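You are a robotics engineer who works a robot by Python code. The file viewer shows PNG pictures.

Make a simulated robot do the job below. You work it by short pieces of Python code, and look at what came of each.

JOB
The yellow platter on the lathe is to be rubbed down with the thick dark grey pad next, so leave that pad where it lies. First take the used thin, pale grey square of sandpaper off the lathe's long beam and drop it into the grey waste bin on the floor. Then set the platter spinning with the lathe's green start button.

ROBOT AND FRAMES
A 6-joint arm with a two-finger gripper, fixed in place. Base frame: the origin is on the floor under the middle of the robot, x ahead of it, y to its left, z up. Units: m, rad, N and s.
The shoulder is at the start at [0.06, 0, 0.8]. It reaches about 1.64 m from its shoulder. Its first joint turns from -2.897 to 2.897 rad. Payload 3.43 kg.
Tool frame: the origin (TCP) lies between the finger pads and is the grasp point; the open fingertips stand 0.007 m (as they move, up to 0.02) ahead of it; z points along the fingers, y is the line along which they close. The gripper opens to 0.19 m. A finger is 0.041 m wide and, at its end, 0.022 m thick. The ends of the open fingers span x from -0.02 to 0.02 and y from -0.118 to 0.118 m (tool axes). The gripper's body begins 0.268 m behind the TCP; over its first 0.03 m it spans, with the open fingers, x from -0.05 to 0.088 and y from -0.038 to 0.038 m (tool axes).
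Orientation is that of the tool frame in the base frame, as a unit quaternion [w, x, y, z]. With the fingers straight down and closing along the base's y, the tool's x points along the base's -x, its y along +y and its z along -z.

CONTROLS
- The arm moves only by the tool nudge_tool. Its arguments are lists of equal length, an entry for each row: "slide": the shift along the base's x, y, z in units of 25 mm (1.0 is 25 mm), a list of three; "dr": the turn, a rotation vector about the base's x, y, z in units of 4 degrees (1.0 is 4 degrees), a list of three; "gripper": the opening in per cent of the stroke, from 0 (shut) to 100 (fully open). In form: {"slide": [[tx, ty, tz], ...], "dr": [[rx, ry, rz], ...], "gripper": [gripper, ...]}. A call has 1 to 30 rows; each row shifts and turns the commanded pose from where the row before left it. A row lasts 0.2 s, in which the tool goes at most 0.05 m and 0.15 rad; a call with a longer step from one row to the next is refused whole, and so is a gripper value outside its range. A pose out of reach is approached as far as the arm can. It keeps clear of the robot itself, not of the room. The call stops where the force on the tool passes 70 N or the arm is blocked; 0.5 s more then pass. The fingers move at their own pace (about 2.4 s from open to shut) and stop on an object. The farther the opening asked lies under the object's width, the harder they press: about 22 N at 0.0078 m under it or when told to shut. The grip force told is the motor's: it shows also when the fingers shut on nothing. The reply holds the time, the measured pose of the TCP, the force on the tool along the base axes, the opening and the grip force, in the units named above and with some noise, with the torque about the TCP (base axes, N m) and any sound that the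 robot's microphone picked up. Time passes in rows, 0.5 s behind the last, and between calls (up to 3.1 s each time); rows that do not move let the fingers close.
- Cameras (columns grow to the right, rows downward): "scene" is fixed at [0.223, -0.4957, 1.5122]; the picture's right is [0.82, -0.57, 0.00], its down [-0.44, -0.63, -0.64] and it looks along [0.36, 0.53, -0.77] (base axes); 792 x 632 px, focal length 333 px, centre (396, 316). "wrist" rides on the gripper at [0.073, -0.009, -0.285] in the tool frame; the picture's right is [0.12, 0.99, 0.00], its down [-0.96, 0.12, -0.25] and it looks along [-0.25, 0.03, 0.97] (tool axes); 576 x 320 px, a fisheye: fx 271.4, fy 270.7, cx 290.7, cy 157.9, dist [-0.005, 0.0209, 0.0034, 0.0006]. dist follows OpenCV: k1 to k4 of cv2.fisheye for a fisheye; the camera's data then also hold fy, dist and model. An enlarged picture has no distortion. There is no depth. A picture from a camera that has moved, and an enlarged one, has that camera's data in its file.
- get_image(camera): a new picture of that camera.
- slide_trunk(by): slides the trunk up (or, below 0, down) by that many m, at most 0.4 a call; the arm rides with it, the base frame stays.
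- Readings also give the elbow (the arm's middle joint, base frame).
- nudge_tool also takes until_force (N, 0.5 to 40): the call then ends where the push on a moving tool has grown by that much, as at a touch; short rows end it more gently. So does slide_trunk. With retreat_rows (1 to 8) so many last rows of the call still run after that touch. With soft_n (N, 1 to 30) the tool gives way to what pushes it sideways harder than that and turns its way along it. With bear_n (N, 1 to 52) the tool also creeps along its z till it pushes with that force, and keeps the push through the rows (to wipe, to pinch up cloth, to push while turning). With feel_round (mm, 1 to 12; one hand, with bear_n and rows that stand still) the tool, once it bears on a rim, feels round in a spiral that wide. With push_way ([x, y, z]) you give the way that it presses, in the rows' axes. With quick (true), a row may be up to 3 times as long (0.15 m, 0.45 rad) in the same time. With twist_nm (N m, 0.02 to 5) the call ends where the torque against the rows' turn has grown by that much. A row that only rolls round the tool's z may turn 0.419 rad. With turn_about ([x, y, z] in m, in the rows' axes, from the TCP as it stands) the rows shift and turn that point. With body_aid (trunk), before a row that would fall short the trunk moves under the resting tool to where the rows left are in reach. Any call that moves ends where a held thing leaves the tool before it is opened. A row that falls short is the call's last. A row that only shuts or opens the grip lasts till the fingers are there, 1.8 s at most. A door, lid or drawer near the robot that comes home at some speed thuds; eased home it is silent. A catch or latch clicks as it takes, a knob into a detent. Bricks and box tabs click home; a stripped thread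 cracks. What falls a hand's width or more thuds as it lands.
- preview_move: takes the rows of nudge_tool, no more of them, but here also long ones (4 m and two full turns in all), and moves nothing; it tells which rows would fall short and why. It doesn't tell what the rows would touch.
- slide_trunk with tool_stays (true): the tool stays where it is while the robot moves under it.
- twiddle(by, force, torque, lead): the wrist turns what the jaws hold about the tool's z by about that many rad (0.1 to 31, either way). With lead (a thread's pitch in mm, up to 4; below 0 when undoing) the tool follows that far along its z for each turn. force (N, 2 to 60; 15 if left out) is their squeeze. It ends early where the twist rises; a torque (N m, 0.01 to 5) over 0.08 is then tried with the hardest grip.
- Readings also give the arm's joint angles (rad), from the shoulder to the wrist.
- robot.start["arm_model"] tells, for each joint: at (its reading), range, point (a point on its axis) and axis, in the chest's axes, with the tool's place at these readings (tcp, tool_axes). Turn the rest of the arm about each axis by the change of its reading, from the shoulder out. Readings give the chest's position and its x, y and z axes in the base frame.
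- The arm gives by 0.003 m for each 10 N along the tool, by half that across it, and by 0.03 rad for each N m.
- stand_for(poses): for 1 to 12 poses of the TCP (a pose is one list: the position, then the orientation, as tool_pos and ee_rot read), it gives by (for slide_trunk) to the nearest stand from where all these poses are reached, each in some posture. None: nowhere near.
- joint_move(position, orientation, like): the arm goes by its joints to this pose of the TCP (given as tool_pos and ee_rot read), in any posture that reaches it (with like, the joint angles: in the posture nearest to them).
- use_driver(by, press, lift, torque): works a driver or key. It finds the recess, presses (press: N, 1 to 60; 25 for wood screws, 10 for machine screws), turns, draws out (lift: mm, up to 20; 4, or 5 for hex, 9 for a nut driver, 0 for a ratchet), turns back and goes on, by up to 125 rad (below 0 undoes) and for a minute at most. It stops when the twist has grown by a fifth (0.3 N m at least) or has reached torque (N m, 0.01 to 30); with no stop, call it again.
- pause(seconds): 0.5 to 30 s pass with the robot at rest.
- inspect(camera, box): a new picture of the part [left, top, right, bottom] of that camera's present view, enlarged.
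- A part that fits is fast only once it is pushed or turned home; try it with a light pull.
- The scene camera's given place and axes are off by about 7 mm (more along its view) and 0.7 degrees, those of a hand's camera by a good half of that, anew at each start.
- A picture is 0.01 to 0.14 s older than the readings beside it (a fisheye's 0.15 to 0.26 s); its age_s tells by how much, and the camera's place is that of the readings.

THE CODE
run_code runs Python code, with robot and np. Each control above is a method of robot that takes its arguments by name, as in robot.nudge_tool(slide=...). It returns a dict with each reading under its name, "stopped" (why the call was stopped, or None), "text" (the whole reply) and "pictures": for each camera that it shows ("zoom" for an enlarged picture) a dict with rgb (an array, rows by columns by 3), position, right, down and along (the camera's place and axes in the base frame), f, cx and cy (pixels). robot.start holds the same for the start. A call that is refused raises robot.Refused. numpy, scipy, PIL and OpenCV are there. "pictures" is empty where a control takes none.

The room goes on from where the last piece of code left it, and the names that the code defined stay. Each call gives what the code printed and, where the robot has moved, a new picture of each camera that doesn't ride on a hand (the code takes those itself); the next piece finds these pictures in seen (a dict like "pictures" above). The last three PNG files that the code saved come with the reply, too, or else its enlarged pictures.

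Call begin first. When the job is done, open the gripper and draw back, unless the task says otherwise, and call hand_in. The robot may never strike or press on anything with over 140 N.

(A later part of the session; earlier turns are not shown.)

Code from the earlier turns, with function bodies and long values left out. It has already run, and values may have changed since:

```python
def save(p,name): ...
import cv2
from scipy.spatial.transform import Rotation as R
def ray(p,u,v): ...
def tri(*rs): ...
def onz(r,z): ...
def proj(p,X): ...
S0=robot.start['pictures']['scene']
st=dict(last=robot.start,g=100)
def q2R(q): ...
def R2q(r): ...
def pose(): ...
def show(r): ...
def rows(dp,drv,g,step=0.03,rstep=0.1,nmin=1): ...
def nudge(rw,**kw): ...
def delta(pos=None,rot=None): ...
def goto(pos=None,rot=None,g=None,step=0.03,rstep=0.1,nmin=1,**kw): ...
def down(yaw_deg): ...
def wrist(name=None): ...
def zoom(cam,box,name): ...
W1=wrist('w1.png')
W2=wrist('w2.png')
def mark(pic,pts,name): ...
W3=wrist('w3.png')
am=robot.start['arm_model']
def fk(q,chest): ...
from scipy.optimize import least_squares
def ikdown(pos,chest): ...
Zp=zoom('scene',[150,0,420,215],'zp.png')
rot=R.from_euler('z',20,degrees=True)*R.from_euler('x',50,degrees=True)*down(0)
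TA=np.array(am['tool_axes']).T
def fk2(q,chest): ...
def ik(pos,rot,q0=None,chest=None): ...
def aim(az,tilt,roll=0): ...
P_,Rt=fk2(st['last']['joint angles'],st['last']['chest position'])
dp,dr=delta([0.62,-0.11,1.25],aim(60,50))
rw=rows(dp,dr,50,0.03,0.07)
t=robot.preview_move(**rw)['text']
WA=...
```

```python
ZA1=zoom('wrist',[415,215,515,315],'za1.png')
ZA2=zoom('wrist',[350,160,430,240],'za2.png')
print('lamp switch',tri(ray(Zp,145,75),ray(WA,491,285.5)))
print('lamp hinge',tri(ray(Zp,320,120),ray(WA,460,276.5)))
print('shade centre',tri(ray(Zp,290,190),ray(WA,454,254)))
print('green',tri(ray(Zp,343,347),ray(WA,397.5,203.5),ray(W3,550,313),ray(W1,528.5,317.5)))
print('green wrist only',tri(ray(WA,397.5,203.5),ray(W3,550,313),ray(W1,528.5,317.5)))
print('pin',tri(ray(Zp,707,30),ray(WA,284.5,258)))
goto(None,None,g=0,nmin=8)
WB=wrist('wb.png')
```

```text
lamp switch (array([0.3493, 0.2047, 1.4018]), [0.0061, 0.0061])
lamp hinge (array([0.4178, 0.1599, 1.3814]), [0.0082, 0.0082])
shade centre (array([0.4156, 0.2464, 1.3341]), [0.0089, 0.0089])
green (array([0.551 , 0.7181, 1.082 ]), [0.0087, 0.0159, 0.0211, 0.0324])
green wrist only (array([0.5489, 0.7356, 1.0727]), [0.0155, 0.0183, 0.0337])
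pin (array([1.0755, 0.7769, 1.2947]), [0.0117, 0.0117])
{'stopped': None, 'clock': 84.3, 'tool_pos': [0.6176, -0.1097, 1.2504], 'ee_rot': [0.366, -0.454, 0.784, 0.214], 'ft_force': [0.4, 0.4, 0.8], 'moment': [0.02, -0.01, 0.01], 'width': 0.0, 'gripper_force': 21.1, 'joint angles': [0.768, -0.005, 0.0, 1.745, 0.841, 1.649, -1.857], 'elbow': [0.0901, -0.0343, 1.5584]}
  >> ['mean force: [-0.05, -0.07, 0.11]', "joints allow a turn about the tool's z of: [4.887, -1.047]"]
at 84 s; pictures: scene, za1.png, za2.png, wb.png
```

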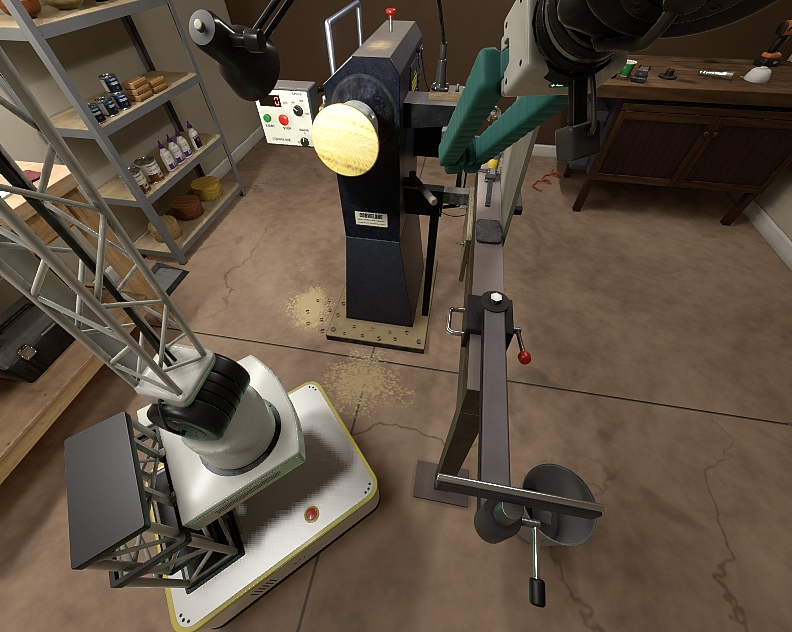

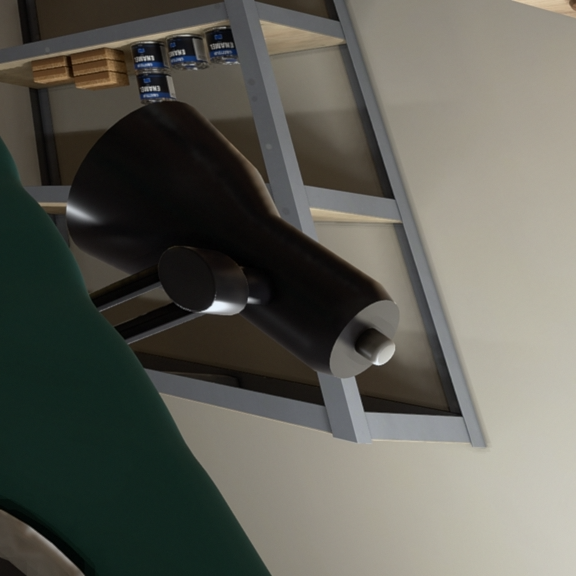

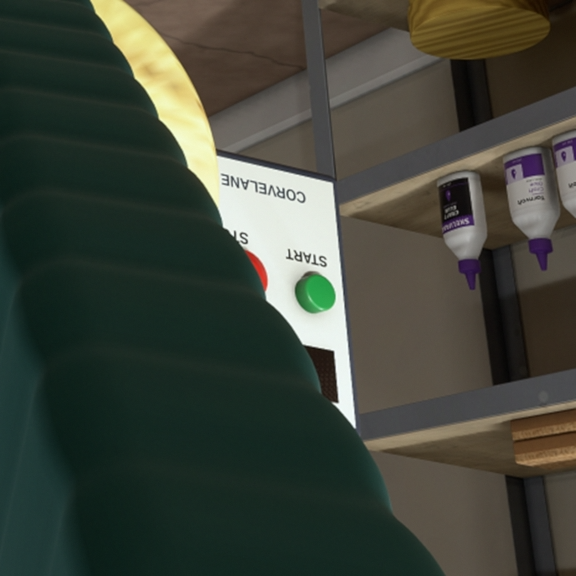

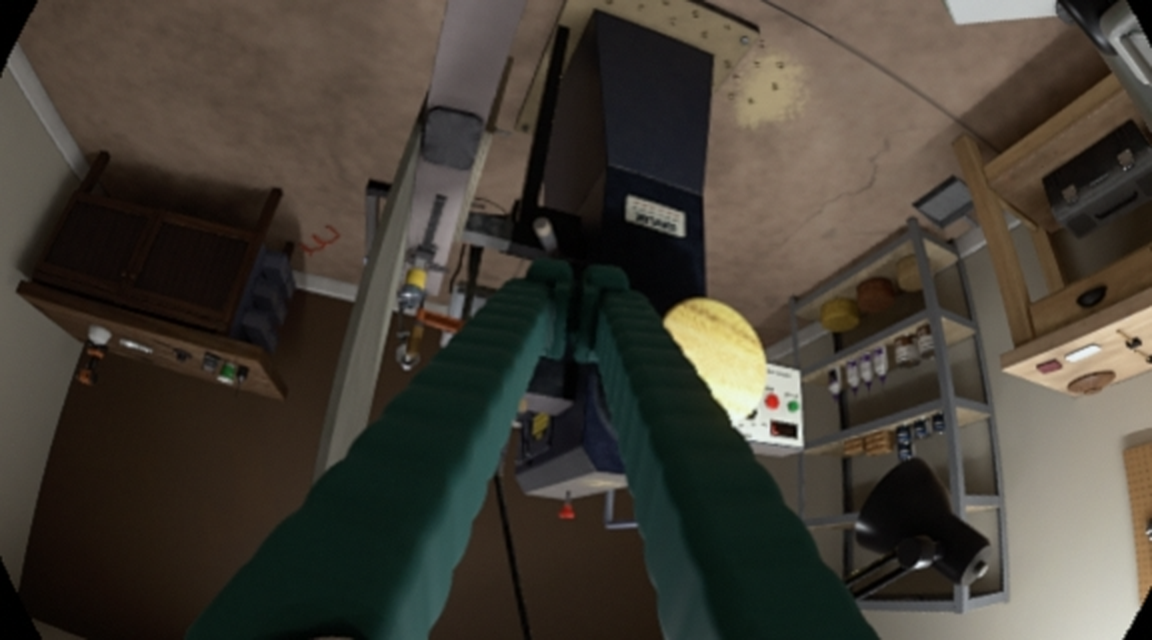

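```python
def seg(a,b,r,n=12): return [(np.array(a)+(np.array(b)-np.array(a))*t,r) for t in np.linspace(0,1,n)]
OB={'lamp':seg((0.35,0.205,1.40),(0.39,0.23,1.36),0.04,3)+seg((0.41,0.245,1.34),(0.44,0.265,1.315),0.075,3)+seg((0.418,0.16,1.38),(0.8,0.33,1.68),0.035),
    'platter':[(np.array([0.64,0.33,1.11]),0.125)],
    'beam':seg((0.9,0.03,0.88),(0.52,-0.38,0.88),0.07)+seg((0.655,-0.233,0.94),(0.40,-0.52,0.94),0.04)+[(np.array([0.6,-0.18,0.92]),0.05)],
    'rest':seg((0.455,-0.568,1.08),(0.323,-0.438,1.08),0.025),
    'column':seg((0.85,0.55,0.1),(0.85,0.55,1.2),0.22),
    'panel':seg((0.57,0.73,1.10),(0.67,0.63,1.10),0.05,4)}
def body(q,chest):
    P,Rt=fk2(q,chest)
    return seg(P[1],P[3],0.07)+[(P[3],0.11)]+seg(P[3],P[4],0.08,4)+seg(P[4],P[5],0.07)+seg(P[5],P[7]+Rt.apply([0,0,-0.26]),0.065,4)+seg(P[7]+Rt.apply([0,0,-0.26]),P[7],0.04)+[(P[7]+Rt.apply([0.09,0,-0.29]),0.04)]
def clear(q,chest):
    B=body(q,chest);bp=np.array([b[0] for b in B]);br=np.array([b[1] for b in B]);o={}
    for k,v in OB.items():
        op=np.array([b[0] for b in v]);orr=np.array([b[1] for b in v])
        o[k]=round(float((np.linalg.norm(bp[:,None]-op[None],axis=2)-br[:,None]-orr[None]).min()),3)
    return o
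def pathclear(qa,qb,ca,cb=None,n=20):
    cb=ca if cb is None else cb;res={}
    for t in np.linspace(0,1,n):
        for k,v in clear(np.array(qa)*(1-t)+np.array(qb)*t,np.array(ca)*(1-t)+np.array(cb)*t).items(): res[k]=min(res.get(k,9),v)
    return res
ch=np.array(st['last']['chest position']);print(ch,st['last']['trunk travel left (down, up)'])
chL=ch+[0,0,-0.19]
qn=np.array(st['last']['joint angles'])
qA=np.array([0.15,-0.12,0,2.45,0,np.pi+0.12-2.45,0.0])
print('A',fk2(qA,ch)[0][[3,5,7]],pathclear(qn,qA,ch))
print('lower',pathclear(qA,qA,ch,chL))
qB=qA.copy();qB[0]=-1.2
print('swing',fk2(qB,chL)[0][[3,5,7]],pathclear(qA,qB,chL))
btn=np.array([0.55,0.72,1.082]);nrm=np.array([np.cos(np.radians(46.5)),np.sin(np.radians(46.5)),0])
for d in (0.15,0.08,0.0):
    q,Pp,e=ik(btn-nrm*(d+0.02),aim(46.5,90),[-1.2,0,0,2.2,0.4,-0.6,-0.4],chL);print(d,q,e,Pp[[3,5,7]],clear(q,chL))
    if d==0.15:qC=q
print(pathclear(qB,qC,chL))
```

```text
[-0.0002  0.0001  0.8489] [-0.225, 0.015]
A [[ 0.0227  0.0058  1.5572]
 [ 0.4226 -0.0547  1.239 ]
 [ 0.4226 -0.0548  0.824 ]] {'lamp': 0.12, 'platter': 0.239, 'beam': 0.068, 'rest': 0.235, 'column': 0.417, 'panel': 0.613}
lower {'lamp': 0.12, 'platter': 0.247, 'beam': 0.102, 'rest': 0.299, 'column': 0.45, 'panel': 0.608}
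swing [[ 0.046  -0.0348  1.3672]
 [ 0.1926  0.3421  1.049 ]
 [ 0.1928  0.3421  0.634 ]] {'lamp': 0.108, 'platter': 0.112, 'beam': 0.104, 'rest': 0.299, 'column': 0.308, 'panel': 0.393}
0.15 [-1.2829 -0.2468  0.      2.4736  0.6961 -0.7871 -0.5327] 1.7995230967973434e-11 [[ 0.0236 -0.1214  1.3568]
 [ 0.1473  0.2957  1.0819]
 [ 0.433   0.5967  1.082 ]] {'lamp': 0.191, 'platter': 0.17, 'beam': 0.441, 'rest': 0.366, 'column': 0.16, 'panel': 0.102}
0.08 [-1.1973 -0.1477  0.      2.3957  0.5751 -0.7641 -0.4375] 2.436608789007744e-14 [[ 0.0388 -0.053   1.3659]
 [ 0.1955  0.3465  1.0819]
 [ 0.4812  0.6475  1.082 ]] {'lamp': 0.16, 'platter': 0.17, 'beam': 0.451, 'rest': 0.396, 'column': 0.122, 'panel': 0.033}
0.0 [-1.1299 -0.0398  0.      2.2925  0.4819 -0.7418 -0.3678] 1.055199898621904e-08 [[0.0679 0.0177 1.3679]
 [0.2505 0.4045 1.0819]
 [0.5362 0.7055 1.082 ]] {'lamp': 0.116, 'platter': 0.15, 'beam': 0.449, 'rest': 0.423, 'column': 0.091, 'panel': -0.045}
{'lamp': 0.168, 'platter': 0.17, 'beam': 0.441, 'rest': 0.366, 'column': 0.16, 'panel': 0.102}
at 84 s; pictures: none, as the robot has not moved
```

```python
def jrows(qb,g,n=None,step=0.03,rstep=0.08):
    qa=np.array(st['last']['joint angles']);c=st['last']['chest position']
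    for n in range(4,61):
        F=[fk2(qa*(1-t)+np.array(qb)*t,c) for t in np.linspace(0,1,n+1)]
        sl=[F[i+1][0][7]-F[i][0][7] for i in range(n)];dr=[(F[i+1][1]*F[i][1].inv()).as_rotvec() for i in range(n)]
        if max(map(np.linalg.norm,sl))<=step and max(map(np.linalg.norm,dr))<=rstep: break
    return dict(slide=[list(map(float,s/0.025)) for s in sl],dr=[list(map(float,d/np.radians(4))) for d in dr],gripper=[float(g)]*n)
def jgo(qb,g,**kw):
    rw=jrows(qb,g,**kw);n=len(rw['slide'])
    for i in range(0,n,30):
        part={k:v[i:i+30] for k,v in rw.items()}
        t=robot.preview_move(**part)['text'];print(len(part['slide']),t)
        if 'every row is in reach' not in t: return False
        r=nudge(part)
        if r['stopped']: return False
    return True
qA[0]=0.10
print(pathclear(qn,qA,ch))
ok=jgo(qA,3)
if ok:
    r=robot.slide_trunk(by=-0.19);st['last']=r;show(r);print(r['chest position'])
WC=wrist('wc.png')
```

```text
{'lamp': 0.107, 'platter': 0.23, 'beam': 0.078, 'rest': 0.241, 'column': 0.409, 'panel': 0.595}
27 every row is in reach
{'stopped': None, 'clock': 90.1, 'tool_pos': [0.4244, -0.0371, 0.8233], 'ee_rot': [0.001, 0.045, 0.999, 0.001], 'ft_force': [0.3, -0.5, -0.2], 'moment': [-0.02, -0.03, 0.0], 'width': 0.006, 'gripper_force': 0.0, 'joint angles': [0.103, -0.12, 0.0, 2.452, 0.002, 0.808, -0.014], 'elbow': [0.0232, 0.0078, 1.5568]}
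  >> ["joints allow a turn about the tool's z of: [2.967, -2.967]"]
{'stopped': None, 'clock': 92.9, 'tool_pos': [0.4252, -0.0374, 0.6343], 'ee_rot': [0.0, 0.045, 0.999, 0.003], 'ft_force': [0.3, 0.1, -0.5], 'moment': [0.01, 0.0, -0.02], 'width': 0.006, 'gripper_force': 0.0, 'joint angles': [0.106, -0.119, 0.0, 2.452, 0.007, 0.808, -0.019], 'elbow': [0.0188, 0.006, 1.3686]}
[-0.0003, 0.0011, 0.6605]
at 93 s; pictures: scene, wc.png
```

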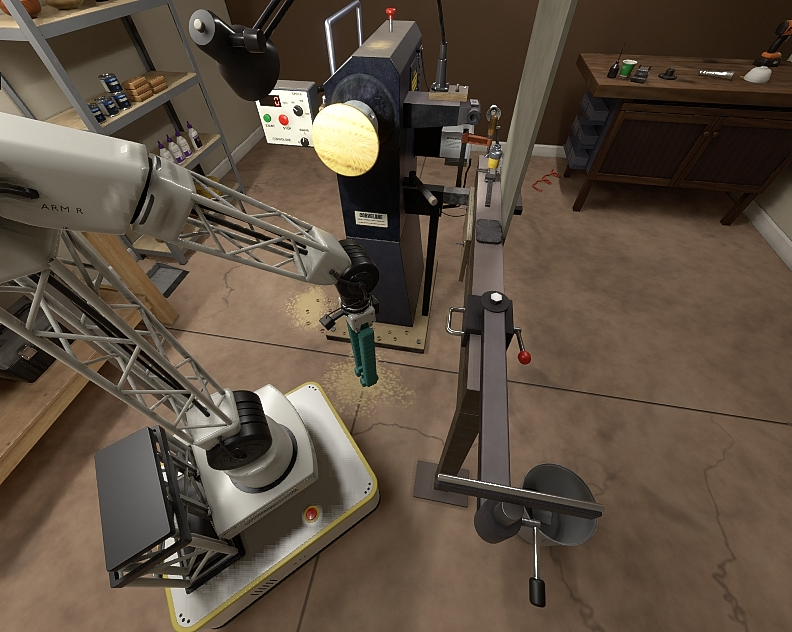

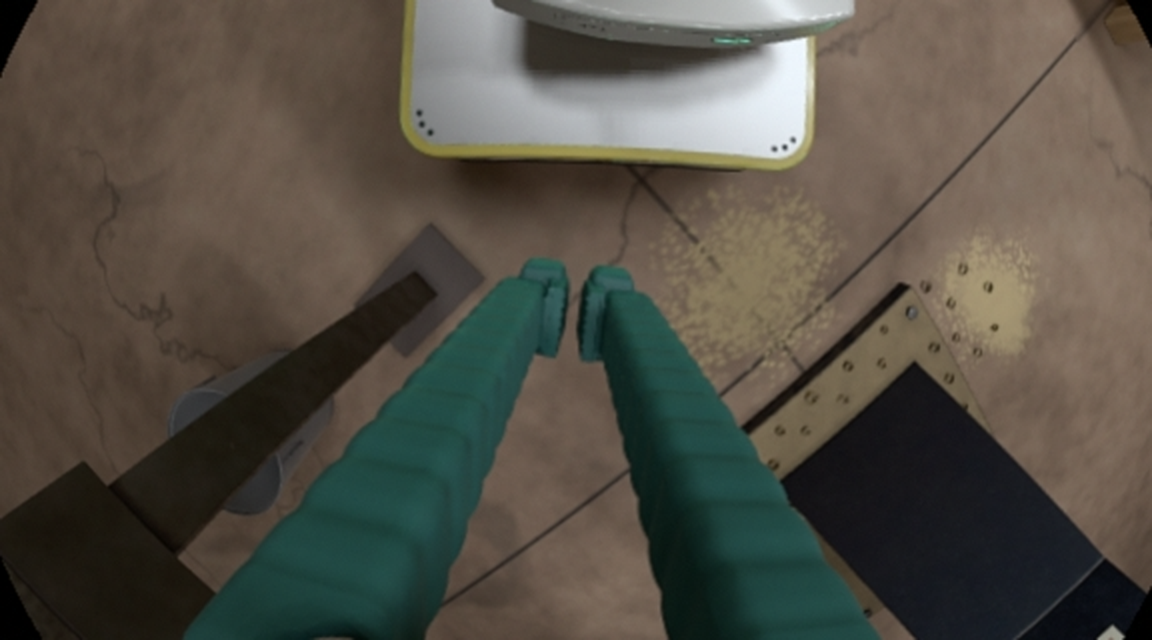

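```python
qM=qA.copy();qM[0]=-0.45
ok=jgo(qM,3,step=0.02)
Sm=robot.get_image(camera='scene')['pictures']['scene'];save(Sm,'sm.png')
if ok: ok=jgo(qB,3,step=0.02)
WD=wrist('wd.png')
```

```text
11 every row is in reach
{'stopped': None, 'clock': 95.6, 'tool_pos': [0.3878, 0.1585, 0.6347], 'ee_rot': [0.001, -0.224, 0.974, -0.006], 'ft_force': [0.0, -0.3, -0.2], 'moment': [0.02, 0.02, 0.01], 'width': 0.006, 'gripper_force': 0.1, 'joint angles': [-0.463, -0.122, 0.0, 2.452, -0.016, 0.813, 0.021], 'elbow': [0.0229, -0.0164, 1.3694]}
  >> ["joints allow a turn about the tool's z of: [2.967, -2.967]"]
14 every row is in reach
{'stopped': None, 'clock': 99.0, 'tool_pos': [0.1947, 0.3424, 0.6339], 'ee_rot': [-0.001, -0.562, 0.827, 0.004], 'ft_force': [-1.0, -0.9, 0.3], 'moment': [0.07, 0.06, -0.03], 'width': 0.006, 'gripper_force': 0.0, 'joint angles': [-1.187, -0.119, 0.0, 2.452, 0.012, 0.806, -0.016], 'elbow': [0.0482, -0.0322, 1.3703]}
  >> ["joints allow a turn about the tool's z of: [2.967, -2.967]"]
at 99 s; pictures: scene, sm.png, wd.png
```

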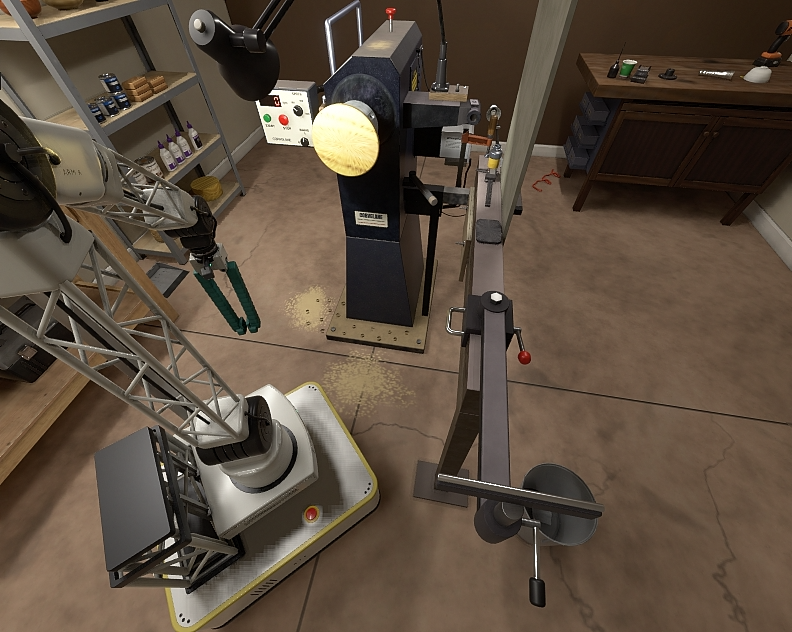

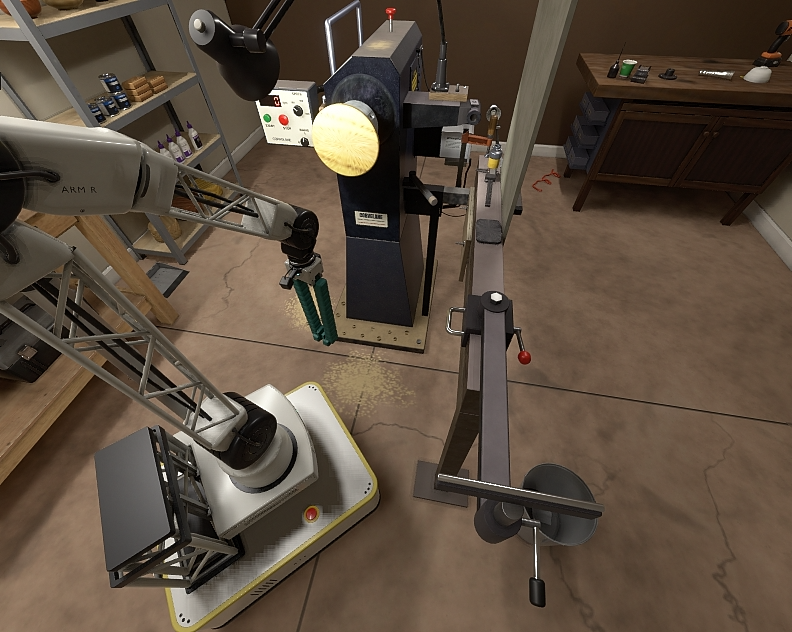

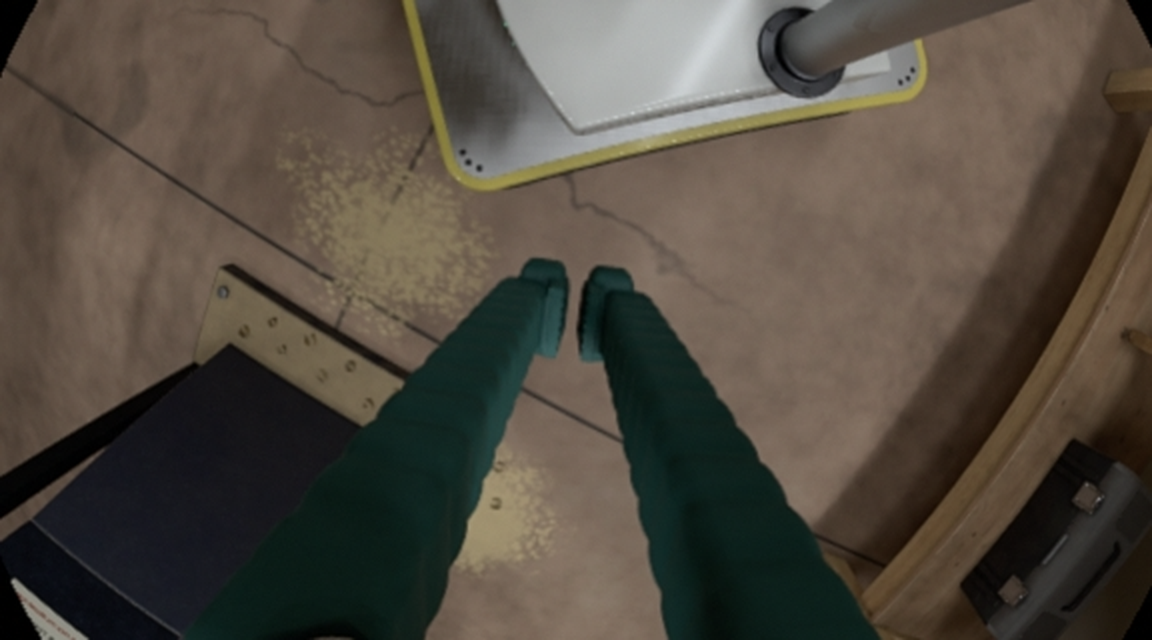

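```python
chL=np.array(st['last']['chest position'])
goto(None,None,g=30,nmin=5)
tp=btn-nrm*0.19
qC,Pp,e=ik(tp,aim(46.5,90),[-1.2,0,0,2.2,0.4,-0.6,-0.4],chL);print(qC,pathclear(st['last']['joint angles'],qC,chL))
r=robot.joint_move(position=list(map(float,tp)),orientation=R2q(aim(46.5,90)),like=list(map(float,qC)));st['last']=r;show(r)
WE=wrist('we.png')
ZE=zoom('wrist',[220,70,360,210],'zE.png')
```

```text
{'stopped': None, 'clock': 100.9, 'tool_pos': [0.1945, 0.3427, 0.6336], 'ee_rot': [-0.002, -0.562, 0.827, 0.005], 'ft_force': [0.8, 0.1, 1.1], 'moment': [-0.01, 0.01, 0.0], 'width': 0.0574, 'gripper_force': 0.1, 'joint angles': [-1.185, -0.119, 0.0, 2.454, 0.014, 0.805, -0.017], 'elbow': [0.0482, -0.0322, 1.3703]}
  >> ['mean force: [0.05, -0.11, 0.0]', "joints allow a turn about the tool's z of: [2.967, -2.967]"]
[-1.3129 -0.2757  0.      2.4971  0.7356 -0.7987 -0.563 ] {'lamp': 0.165, 'platter': 0.17, 'beam': 0.438, 'rest': 0.357, 'column': 0.172, 'panel': 0.122}
{'stopped': None, 'clock': 104.9, 'tool_pos': [0.4212, 0.581, 1.0816], 'ee_rot': [0.648, -0.281, 0.65, 0.28], 'ft_force': [0.7, -0.5, -0.2], 'moment': [-0.05, -0.01, 0.04], 'width': 0.0574, 'gripper_force': 0.0, 'joint angles': [-1.307, -0.278, 0.0, 2.494, 0.73, -0.787, -0.562], 'elbow': [0.0193, -0.1417, 1.3537]}
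at 105 s; pictures: scene, we.png, zE.png
```

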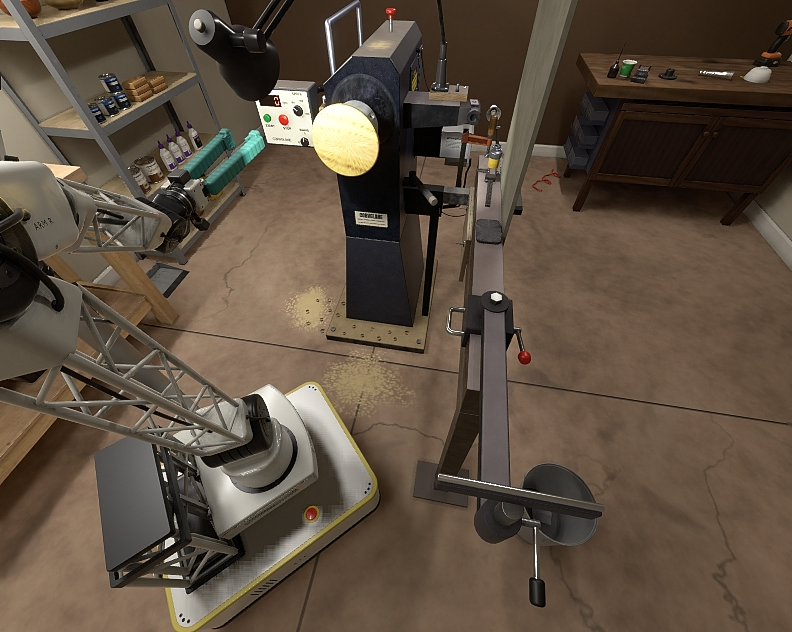

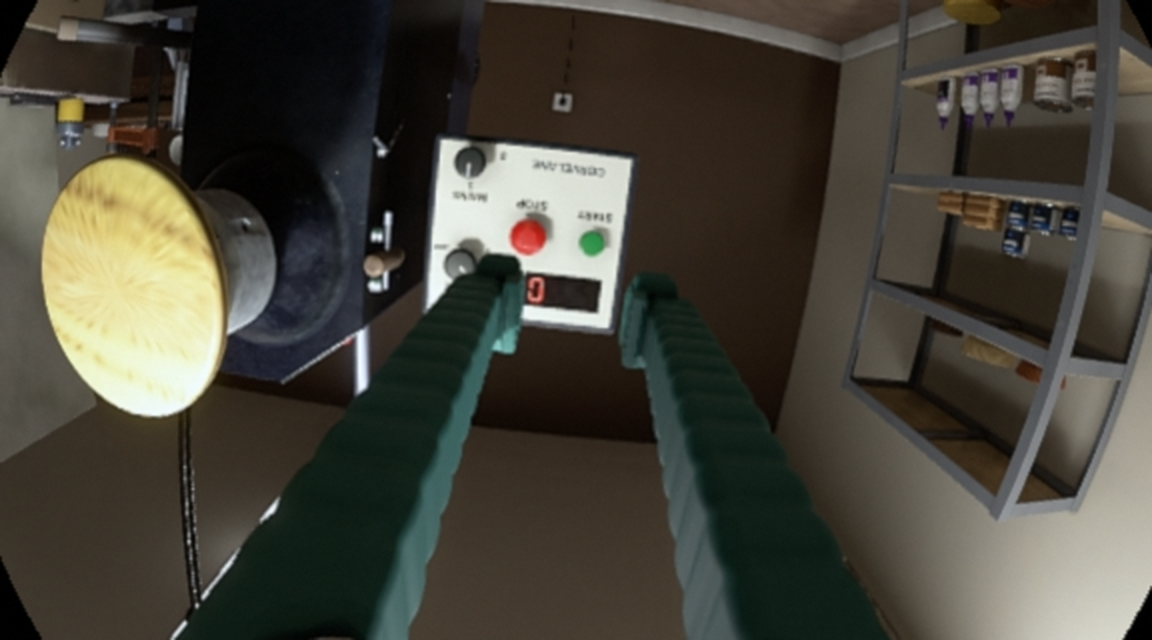

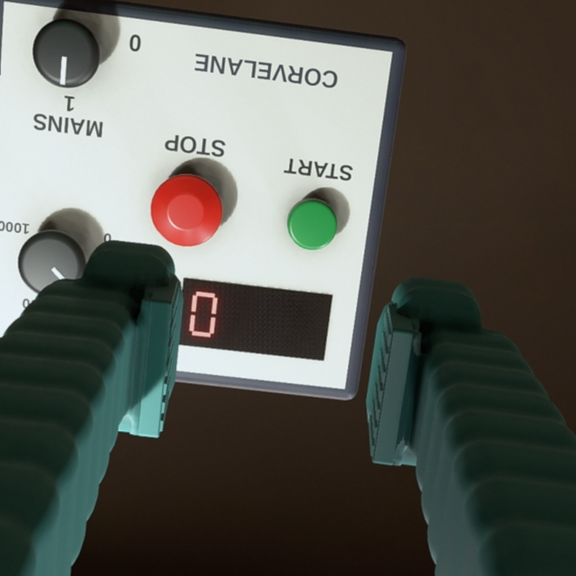

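```python
print('green',tri(ray(ZE,313,225),ray(ZA2,317,293)),tri(ray(ZE,313,225),ray(Zp,341,347)))
print('red',tri(ray(ZE,187,212),ray(Zp,391,352)))
p,Rc=pose()
lat=np.array([-nrm[1],nrm[0],0])
goto(p+nrm*0.06+lat*0.03+[0,0,-0.015],aim(46.5,90),step=0.01)
r=robot.pause(seconds=0.5);st['last']=r
ZF=zoom('wrist',[220,70,360,210],'zF.png')
ZS=zoom('scene',[220,70,330,170],'zS.png')
```

```text
green (array([0.5597, 0.7399, 1.0645]), [0.0024, 0.0024]) (array([0.5646, 0.7546, 1.073 ]), [0.0068, 0.0068])
red (array([0.605 , 0.708 , 1.0732]), [0.0063, 0.0063])
{'stopped': None, 'clock': 106.8, 'tool_pos': [0.4376, 0.6465, 1.0659], 'ee_rot': [0.652, -0.275, 0.65, 0.277], 'ft_force': [-0.5, 0.5, 0.3], 'moment': [0.0, -0.02, 0.02], 'width': 0.0574, 'gripper_force': 0.1, 'joint angles': [-1.316, -0.147, 0.0, 2.44, 0.702, -0.862, -0.504], 'elbow': [0.0474, -0.0549, 1.3637]}
  >> ["joints allow a turn about the tool's z of: [3.491, -2.443]"]
at 107 s; pictures: scene, zF.png, zS.png
```

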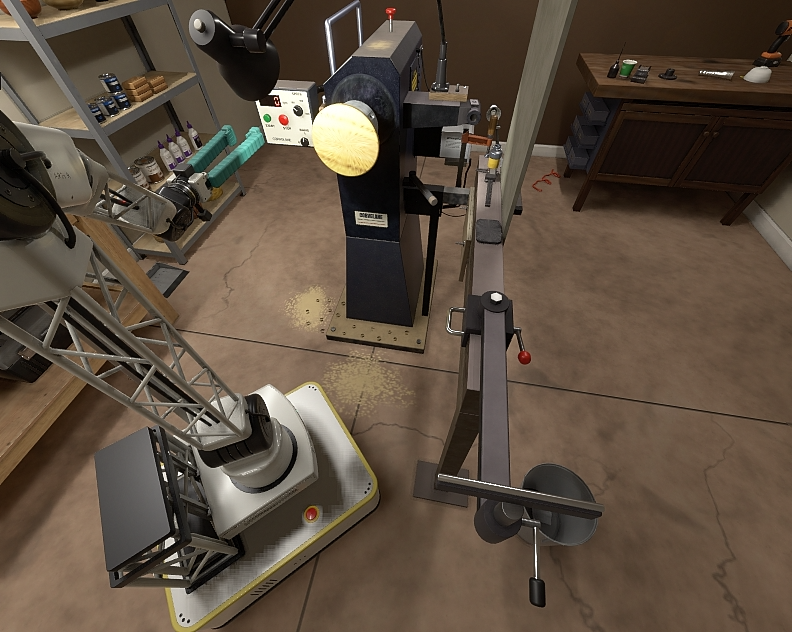

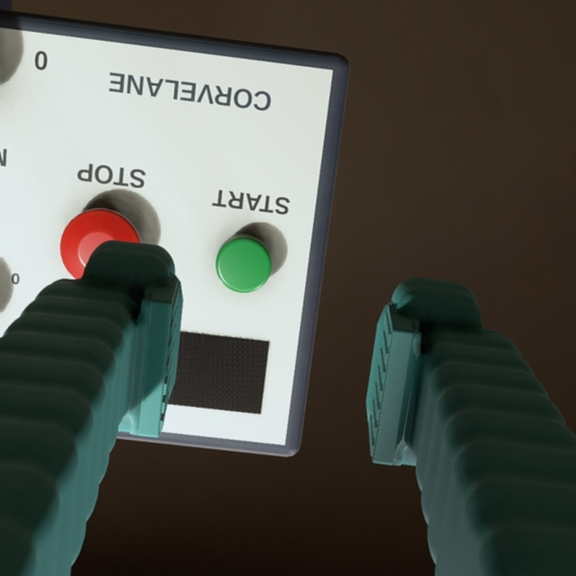

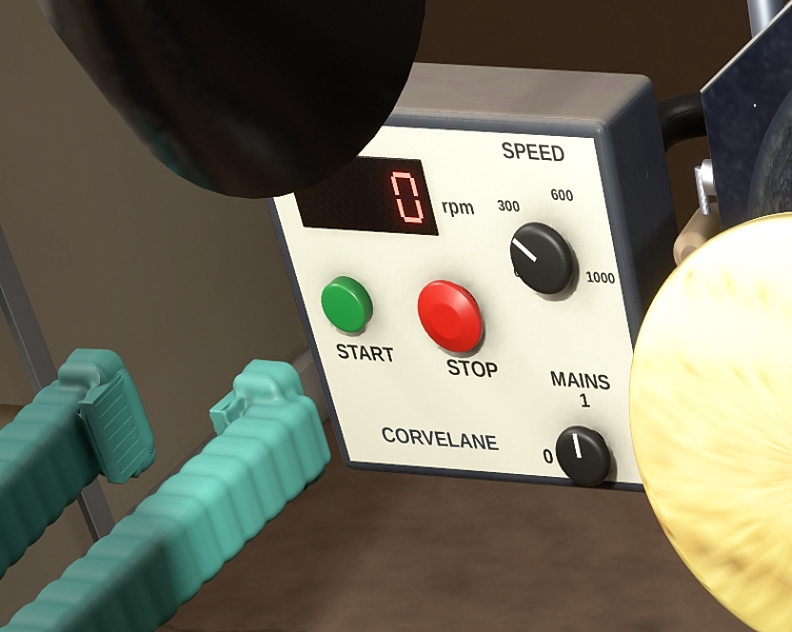

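```python
def blob(pic):
    a=pic['rgb'].astype(int);m=((a[...,1]>a[...,0]+45)&(a[...,1]>a[...,2]+35)&(a[...,1]>90)).astype(np.uint8)
    n,l,s,c=cv2.connectedComponentsWithStats(m);i=1+np.argmax(s[1:,4]);return c[i],s[i]
print(blob(ZE),blob(ZF))
G,e=tri(ray(ZE,312.5,225),ray(ZF,243.5,265),ray(ZA2,317,293));print(G,e)
print(tri(ray(ZE,312.5,225),ray(ZF,243.5,265)))
p,Rc=pose();print('tool frame',Rc.inv().apply(G-p), 'tool y',Rc.apply([0,1,0]))
o,d=ray(ZF,243.5,265);dist=np.linalg.norm(G-o);print('dia',53/ZF['f']*dist)
print('red',tri(ray(ZE,187,212),ray(ZF,100,248))[0])
Gc=G+Rc.apply([-0.001,0.0045,0])
aimpt=Gc+lat*0.008
goto(aimpt-nrm*0.075,aim(46.5,90),g=0,step=0.01)
r=robot.pause(seconds=0.5);st['last']=r;show(r)
ZG=zoom('wrist',[220,70,360,210],'zG.png')
ZS2=zoom('scene',[220,70,330,170],'zS.png')
```

```text
(array([311.6729, 225.1566]), array([ 288,  201,   49,   49, 1871], dtype=int32)) (array([242.8007, 265.3525]), array([ 216,  239,   55,   54, 2343], dtype=int32))
[0.5597 0.742  1.0645] [0.0022, 0.0018, 0.0029]
(array([0.581 , 0.7655, 1.0702]), [0.0001, 0.0001])
tool frame [ 0.0027 -0.0223  0.1532] tool y [-0.7218  0.6921  0.0011]
dia 0.022417845262339035
red [0.6201 0.7153 1.0694]
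{'stopped': None, 'clock': 108.7, 'tool_pos': [0.4794, 0.6793, 1.0664], 'ee_rot': [0.649, -0.278, 0.652, 0.277], 'ft_force': [0.9, 0.2, 0.0], 'moment': [-0.01, 0.0, -0.02], 'width': 0.0, 'gripper_force': 21.2, 'joint angles': [-1.234, -0.089, 0.0, 2.377, 0.607, -0.81, -0.447], 'elbow': [0.0526, -0.0131, 1.367]}
  >> ["out of reach, approached as far as the arm can: row 6 (row 6: the arm would meet the robot's body; short by 0.007 m and 0.0 rad)", "joints allow a turn about the tool's z of: [0.0, -2.443]"]
{'stopped': None, 'clock': 109.2, 'tool_pos': [0.4793, 0.6794, 1.0663], 'ee_rot': [0.649, -0.279, 0.651, 0.278], 'ft_force': [-0.5, 0.8, -1.0], 'moment': [0.01, 0.03, 0.01], 'width': 0.0, 'gripper_force': 20.9, 'joint angles': [-1.236, -0.089, 0.0, 2.377, 0.609, -0.813, -0.447], 'elbow': [0.0526, -0.0131, 1.367]}
  >> ['mean force: [-0.03, 0.25, -0.03]']
at 109 s; pictures: scene, zG.png, zS.png
```

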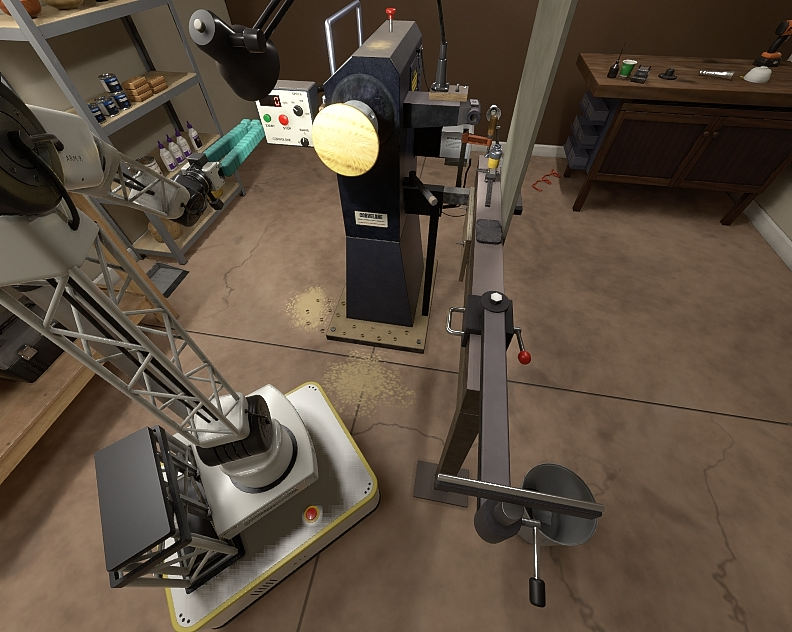

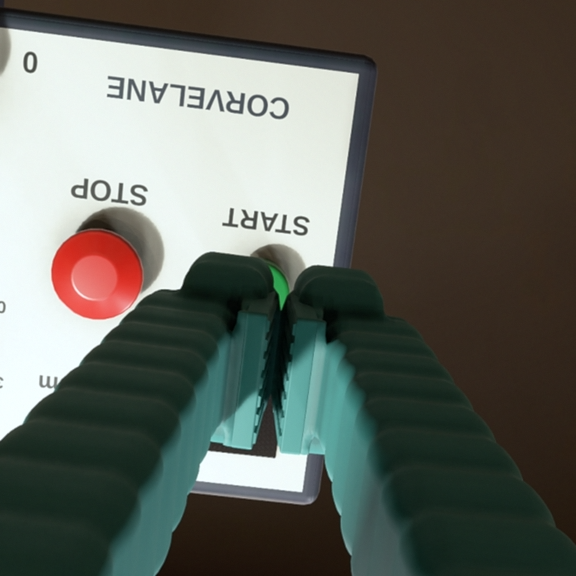

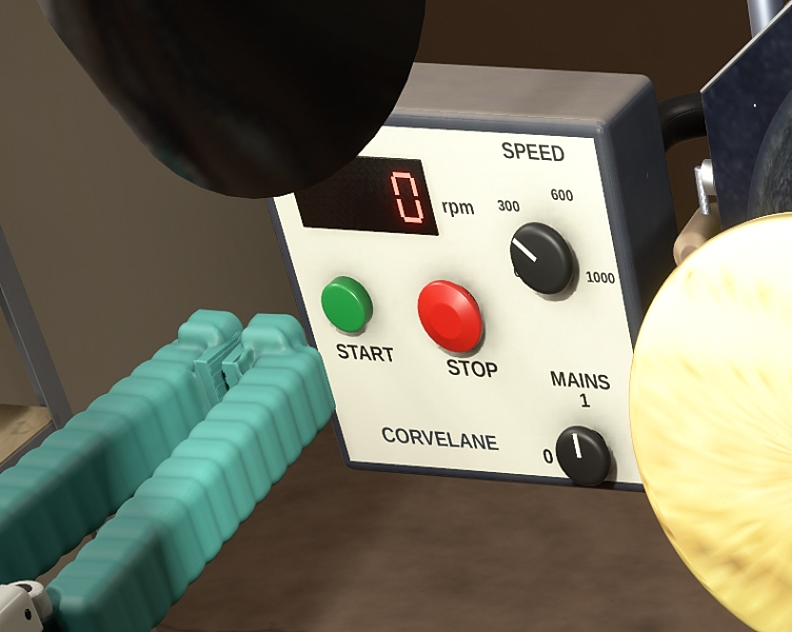

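```python
p,Rc=pose();print(p,aimpt-nrm*0.075,st['last']['chest position'])
def pv(dp,dr=(0,0,0),g=0,step=0.01,label=''):
    rw=rows(np.array(dp,float),np.array(dr,float),g,step,0.05)
    print(label,len(rw['slide']),robot.preview_move(**rw)['text'])
pv(nrm*0.11,label='fwd g0')
pv(nrm*0.11,g=3,label='fwd g3')
pv(nrm*0.11,g=30,label='fwd g30')
pv(-nrm*0.03,label='back')
pv(-lat*0.03,label='right')
pv(lat*0.03,label='left')
pv([0,0,0.03],label='up')
pv([0,0,-0.03],label='down')
pv([0,0,0],[0,0,0.15],label='yaw+')
pv([0,0,0],-nrm*0.3,label='roll-')
pv([0,0,0],nrm*0.3,label='roll+')
```

```text
[0.4793 0.6794 1.0663] [0.499  0.6962 1.0655] [-0.0003, 0.0012, 0.6605]
fwd g0 11 would fall short: row 1, 2, 3, 4, 5, 6, 7, 8, 9, 10, 11 (row 1: the arm would meet the robot's body; short by 0.01 m and 0.0 rad; the last pose is in reach with the trunk moved by 0.2 m; with body_aid the robot looks for a place from which the rows are in reach)
fwd g3 11 would fall short: row 1, 2, 3, 4, 5, 6, 7, 8, 9, 10, 11 (row 1: the arm would meet the robot's body; short by 0.01 m and 0.0 rad; the last pose is in reach with the trunk moved by 0.2 m; with body_aid the robot looks for a place from which the rows are in reach)
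fwd g30 11 would fall short: row 1, 2, 3, 4, 5, 6, 7, 8, 9, 10, 11 (row 1: the arm would meet the robot's body; short by 0.01 m and 0.0 rad; the last pose is in reach with the trunk moved by 0.2 m; with body_aid the robot looks for a place from which the rows are in reach)
back 3 every row is in reach
right 3 every row is in reach
left 3 would fall short: row 1, 2, 3 (row 1: the arm would meet the robot's body; short by 0.01 m and 0.0 rad; no clear posture reaches the last pose from here; it does with the tool turned by [-0.14, 0.122, 0.192] rad about the base axes; with body_aid the robot looks for a place from which the rows are in reach)
up 3 every row is in reach
down 3 would fall short: row 1, 2 (row 1: the arm would meet the robot's body; short by 0.01 m and 0.0 rad; another posture of the arm reaches the last pose; with body_aid the robot looks for a place from which the rows are in reach)
yaw+ 3 every row is in reach
roll- 6 would fall short: row 5 (row 5: the arm would meet the robot's body; short by 0.001 m and 0.052 rad; another posture of the arm reaches the last pose; with body_aid the robot looks for a place from which the rows are in reach)
roll+ 6 every row is in reach
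at 109 s; pictures: scene
```

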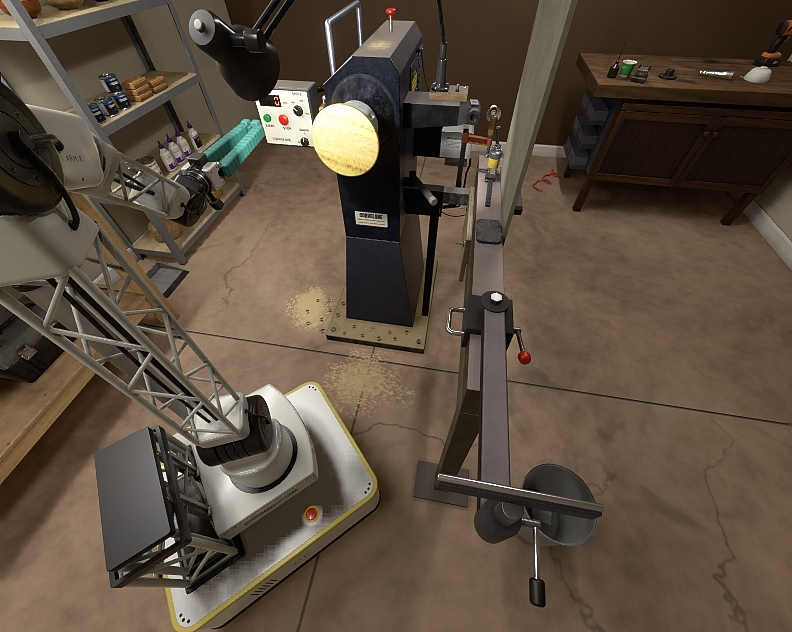

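```python
print('mast base',tri(ray(W1,493,70.5),ray(W2,510.5,34),ray(W3,508,31)))
print('mast',[onz(ray(W1,570,68),z) for z in(0.9,1.0,1.1,1.2)],[onz(ray(S0,5,240),z) for z in(0.9,1.0,1.1,1.2)])
for az in (50,53,56,60):
    rot=aim(az,90)
    dp,dr=delta(aimpt-nrm*0.09,rot);a=rows(dp,dr,0,0.02,0.05)
    b=rows(nrm*0.11,np.zeros(3),0,0.01)
    rw={k:a[k]+b[k] for k in a}
    q,Pp,e=ik(aimpt+nrm*0.02,rot)
    print(az,robot.preview_move(**rw)['text'],q,clear(q,st['last']['chest position']))
```

```text
mast base (array([-0.0356,  0.1847,  0.5935]), [0.0045, 0.0066, 0.0021])
mast [array([-0.1312,  0.2486,  0.9   ]), array([-0.0038,  0.1635,  1.    ]), array([0.1236, 0.0785, 1.1   ]), array([ 0.251 , -0.0066,  1.2   ])] [array([-0.2706,  0.8192,  0.9   ]), array([-0.19  ,  0.6044,  1.    ]), array([-0.1094,  0.3896,  1.1   ]), array([-0.0287,  0.1748,  1.2   ])]
50 would fall short: row 12, 13 (row 12: the arm would meet the robot's body; short by 0.004 m and 0.0 rad; the last pose is in reach with the trunk moved by 0.2 m; with body_aid the robot looks for a place from which the rows are in reach) [-1.0806  0.0556  0.      2.228   0.3122 -0.7376 -0.2343] {'lamp': 0.087, 'platter': 0.151, 'beam': 0.446, 'rest': 0.444, 'column': 0.099, 'panel': -0.046}
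53 every row is in reach [-1.038   0.0511  0.      2.2335  0.1717 -0.7213 -0.1293] {'lamp': 0.078, 'platter': 0.135, 'beam': 0.444, 'rest': 0.442, 'column': 0.099, 'panel': -0.047}
56 every row is in reach [-0.9947  0.0492  0.      2.2357  0.0266 -0.7145 -0.0199] {'lamp': 0.068, 'platter': 0.119, 'beam': 0.443, 'rest': 0.44, 'column': 0.099, 'panel': -0.048}
60 every row is in reach [-0.937   0.0509  0.      2.2336 -0.1673 -0.7209  0.1264] {'lamp': 0.054, 'platter': 0.098, 'beam': 0.441, 'rest': 0.438, 'column': 0.097, 'panel': -0.049}
at 109 s; pictures: scene
```

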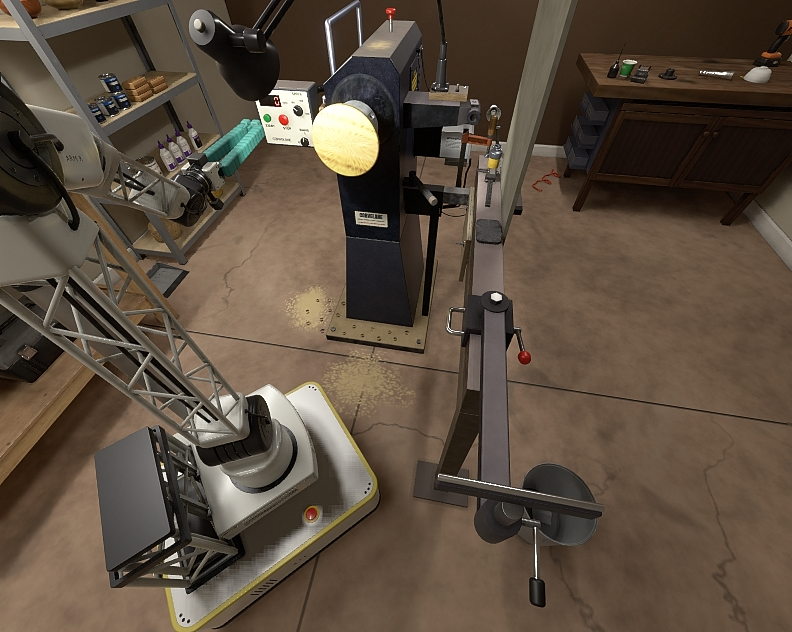

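```python
rot=aim(54,90)
goto(aimpt-nrm*0.09,rot,g=0,step=0.01,rstep=0.03)
goto(aimpt-nrm*0.055,rot,g=0,step=0.008)
r=robot.pause(seconds=0.5);st['last']=r;show(r)
ZH=zoom('wrist',[220,80,360,220],'zH.png')
ZS3=zoom('scene',[225,80,315,160],'zS.png')
```

```text
{'stopped': None, 'clock': 110.5, 'tool_pos': [0.4888, 0.6853, 1.066], 'ee_rot': [0.63, -0.321, 0.631, 0.319], 'ft_force': [-0.3, 0.3, -1.0], 'moment': [-0.03, -0.04, 0.01], 'width': 0.0, 'gripper_force': 20.8, 'joint angles': [-1.086, -0.098, 0.0, 2.388, 0.215, -0.731, -0.164], 'elbow': [0.049, -0.018, 1.3696]}
  >> ["joints allow a turn about the tool's z of: [3.142, -2.793]"]
{'stopped': None, 'clock': 111.9, 'tool_pos': [0.5138, 0.7106, 1.0647], 'ee_rot': [0.631, -0.322, 0.627, 0.323], 'ft_force': [0.3, 0.4, 0.1], 'moment': [-0.02, -0.02, -0.04], 'width': 0.0, 'gripper_force': 20.7, 'joint angles': [-1.054, -0.045, 0.0, 2.347, 0.154, -0.742, -0.115], 'elbow': [0.0693, 0.0097, 1.3681]}
  >> ["joints allow a turn about the tool's z of: [3.142, -2.793]"]
{'stopped': None, 'clock': 112.4, 'tool_pos': [0.5139, 0.7105, 1.0648], 'ee_rot': [0.63, -0.323, 0.627, 0.324], 'ft_force': [-0.1, 0.6, -0.5], 'moment': [-0.03, -0.03, 0.01], 'width': 0.0, 'gripper_force': 20.5, 'joint angles': [-1.054, -0.045, 0.0, 2.347, 0.155, -0.744, -0.117], 'elbow': [0.0693, 0.0097, 1.3681]}
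  >> ['mean force: [-0.01, 0.12, -0.09]']
at 112 s; pictures: scene, zH.png, zS.png
```

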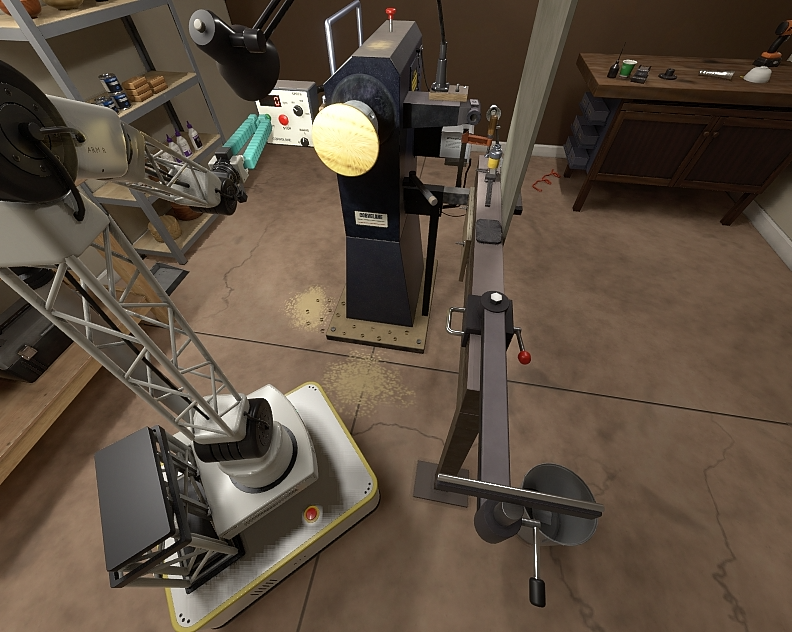

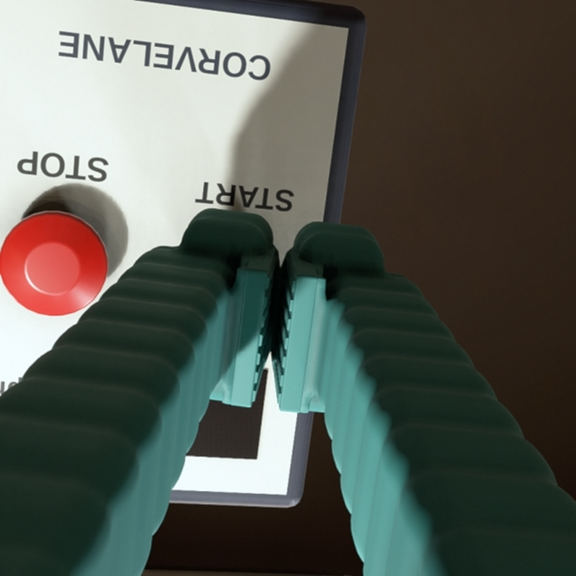

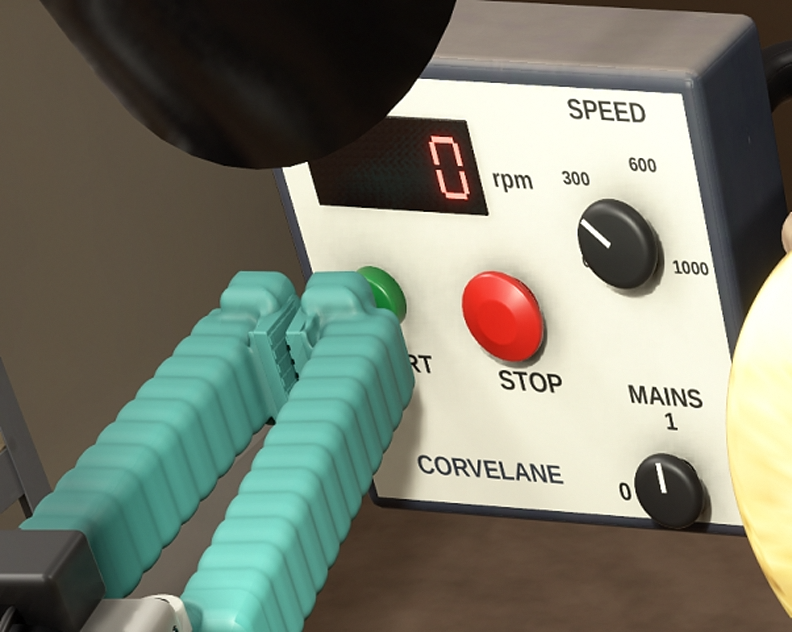

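```python
a=rows(nrm*0.066,np.zeros(3),0,0.003)
b=rows(-nrm*0.03,np.zeros(3),0,0.0076)
rw={k:a[k]+b[k] for k in a};print(len(a['slide']),len(b['slide']))
r=nudge(rw,until_force=10,retreat_rows=len(b['slide']))
print(r['text'])
r=robot.pause(seconds=1.5);st['last']=r;show(r)
ZS4=zoom('scene',[225,70,395,190],'zS.png')
ZI=zoom('wrist',[220,80,360,220],'zI.png')
```

```text
22 4
{'stopped': None, 'clock': 116.5, 'tool_pos': [0.5147, 0.7112, 1.0653], 'ee_rot': [0.631, -0.322, 0.627, 0.324], 'ft_force': [-0.5, 0.6, -0.2], 'moment': [0.01, 0.06, 0.02], 'width': 0.0, 'gripper_force': 20.3, 'joint angles': [-1.056, -0.044, 0.0, 2.346, 0.157, -0.745, -0.117], 'elbow': [0.0656, 0.0139, 1.3715]}
  >> ["joints allow a turn about the tool's z of: [3.142, -2.793]", 'a touch in row 13; it went on from row 23', 'heard: click']
clock: 116.5
tool_pos: [0.5147, 0.7112, 1.0653]
ee_rot: [0.631, -0.322, 0.627, 0.324]
ft_force: [-0.5, 0.6, -0.2]
moment: [0.01, 0.06, 0.02]
width: 0.0
gripper_force: 20.3
joint angles: [-1.056, -0.044, 0.0, 2.346, 0.157, -0.745, -0.117]
elbow: [0.0656, 0.0139, 1.3715]
joints allow a turn about the tool's z of: [3.142, -2.793]
a touch in row 13; it went on from row 23
trunk travel left (down, up): [-0.035, 0.205]
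chest position: [-0.0003, 0.0011, 0.6605]
chest axes: [[1.0, -0.0001, 0.0001], [0.0001, 1.0, 0.0], [-0.0001, 0.0, 1.0]]
heard: click
{'stopped': None, 'clock': 118.1, 'tool_pos': [0.5154, 0.7108, 1.0652], 'ee_rot': [0.631, -0.322, 0.627, 0.324], 'ft_force': [0.9, -1.0, 0.7], 'moment': [0.01, -0.01, 0.0], 'width': 0.0, 'gripper_force': 20.5, 'joint angles': [-1.054, -0.044, 0.0, 2.344, 0.155, -0.742, -0.117], 'elbow': [0.0656, 0.0139, 1.3715]}
  >> ['mean force: [-0.11, 0.14, 0.03]']
at 119 s; pictures: scene, zS.png, zI.png
```

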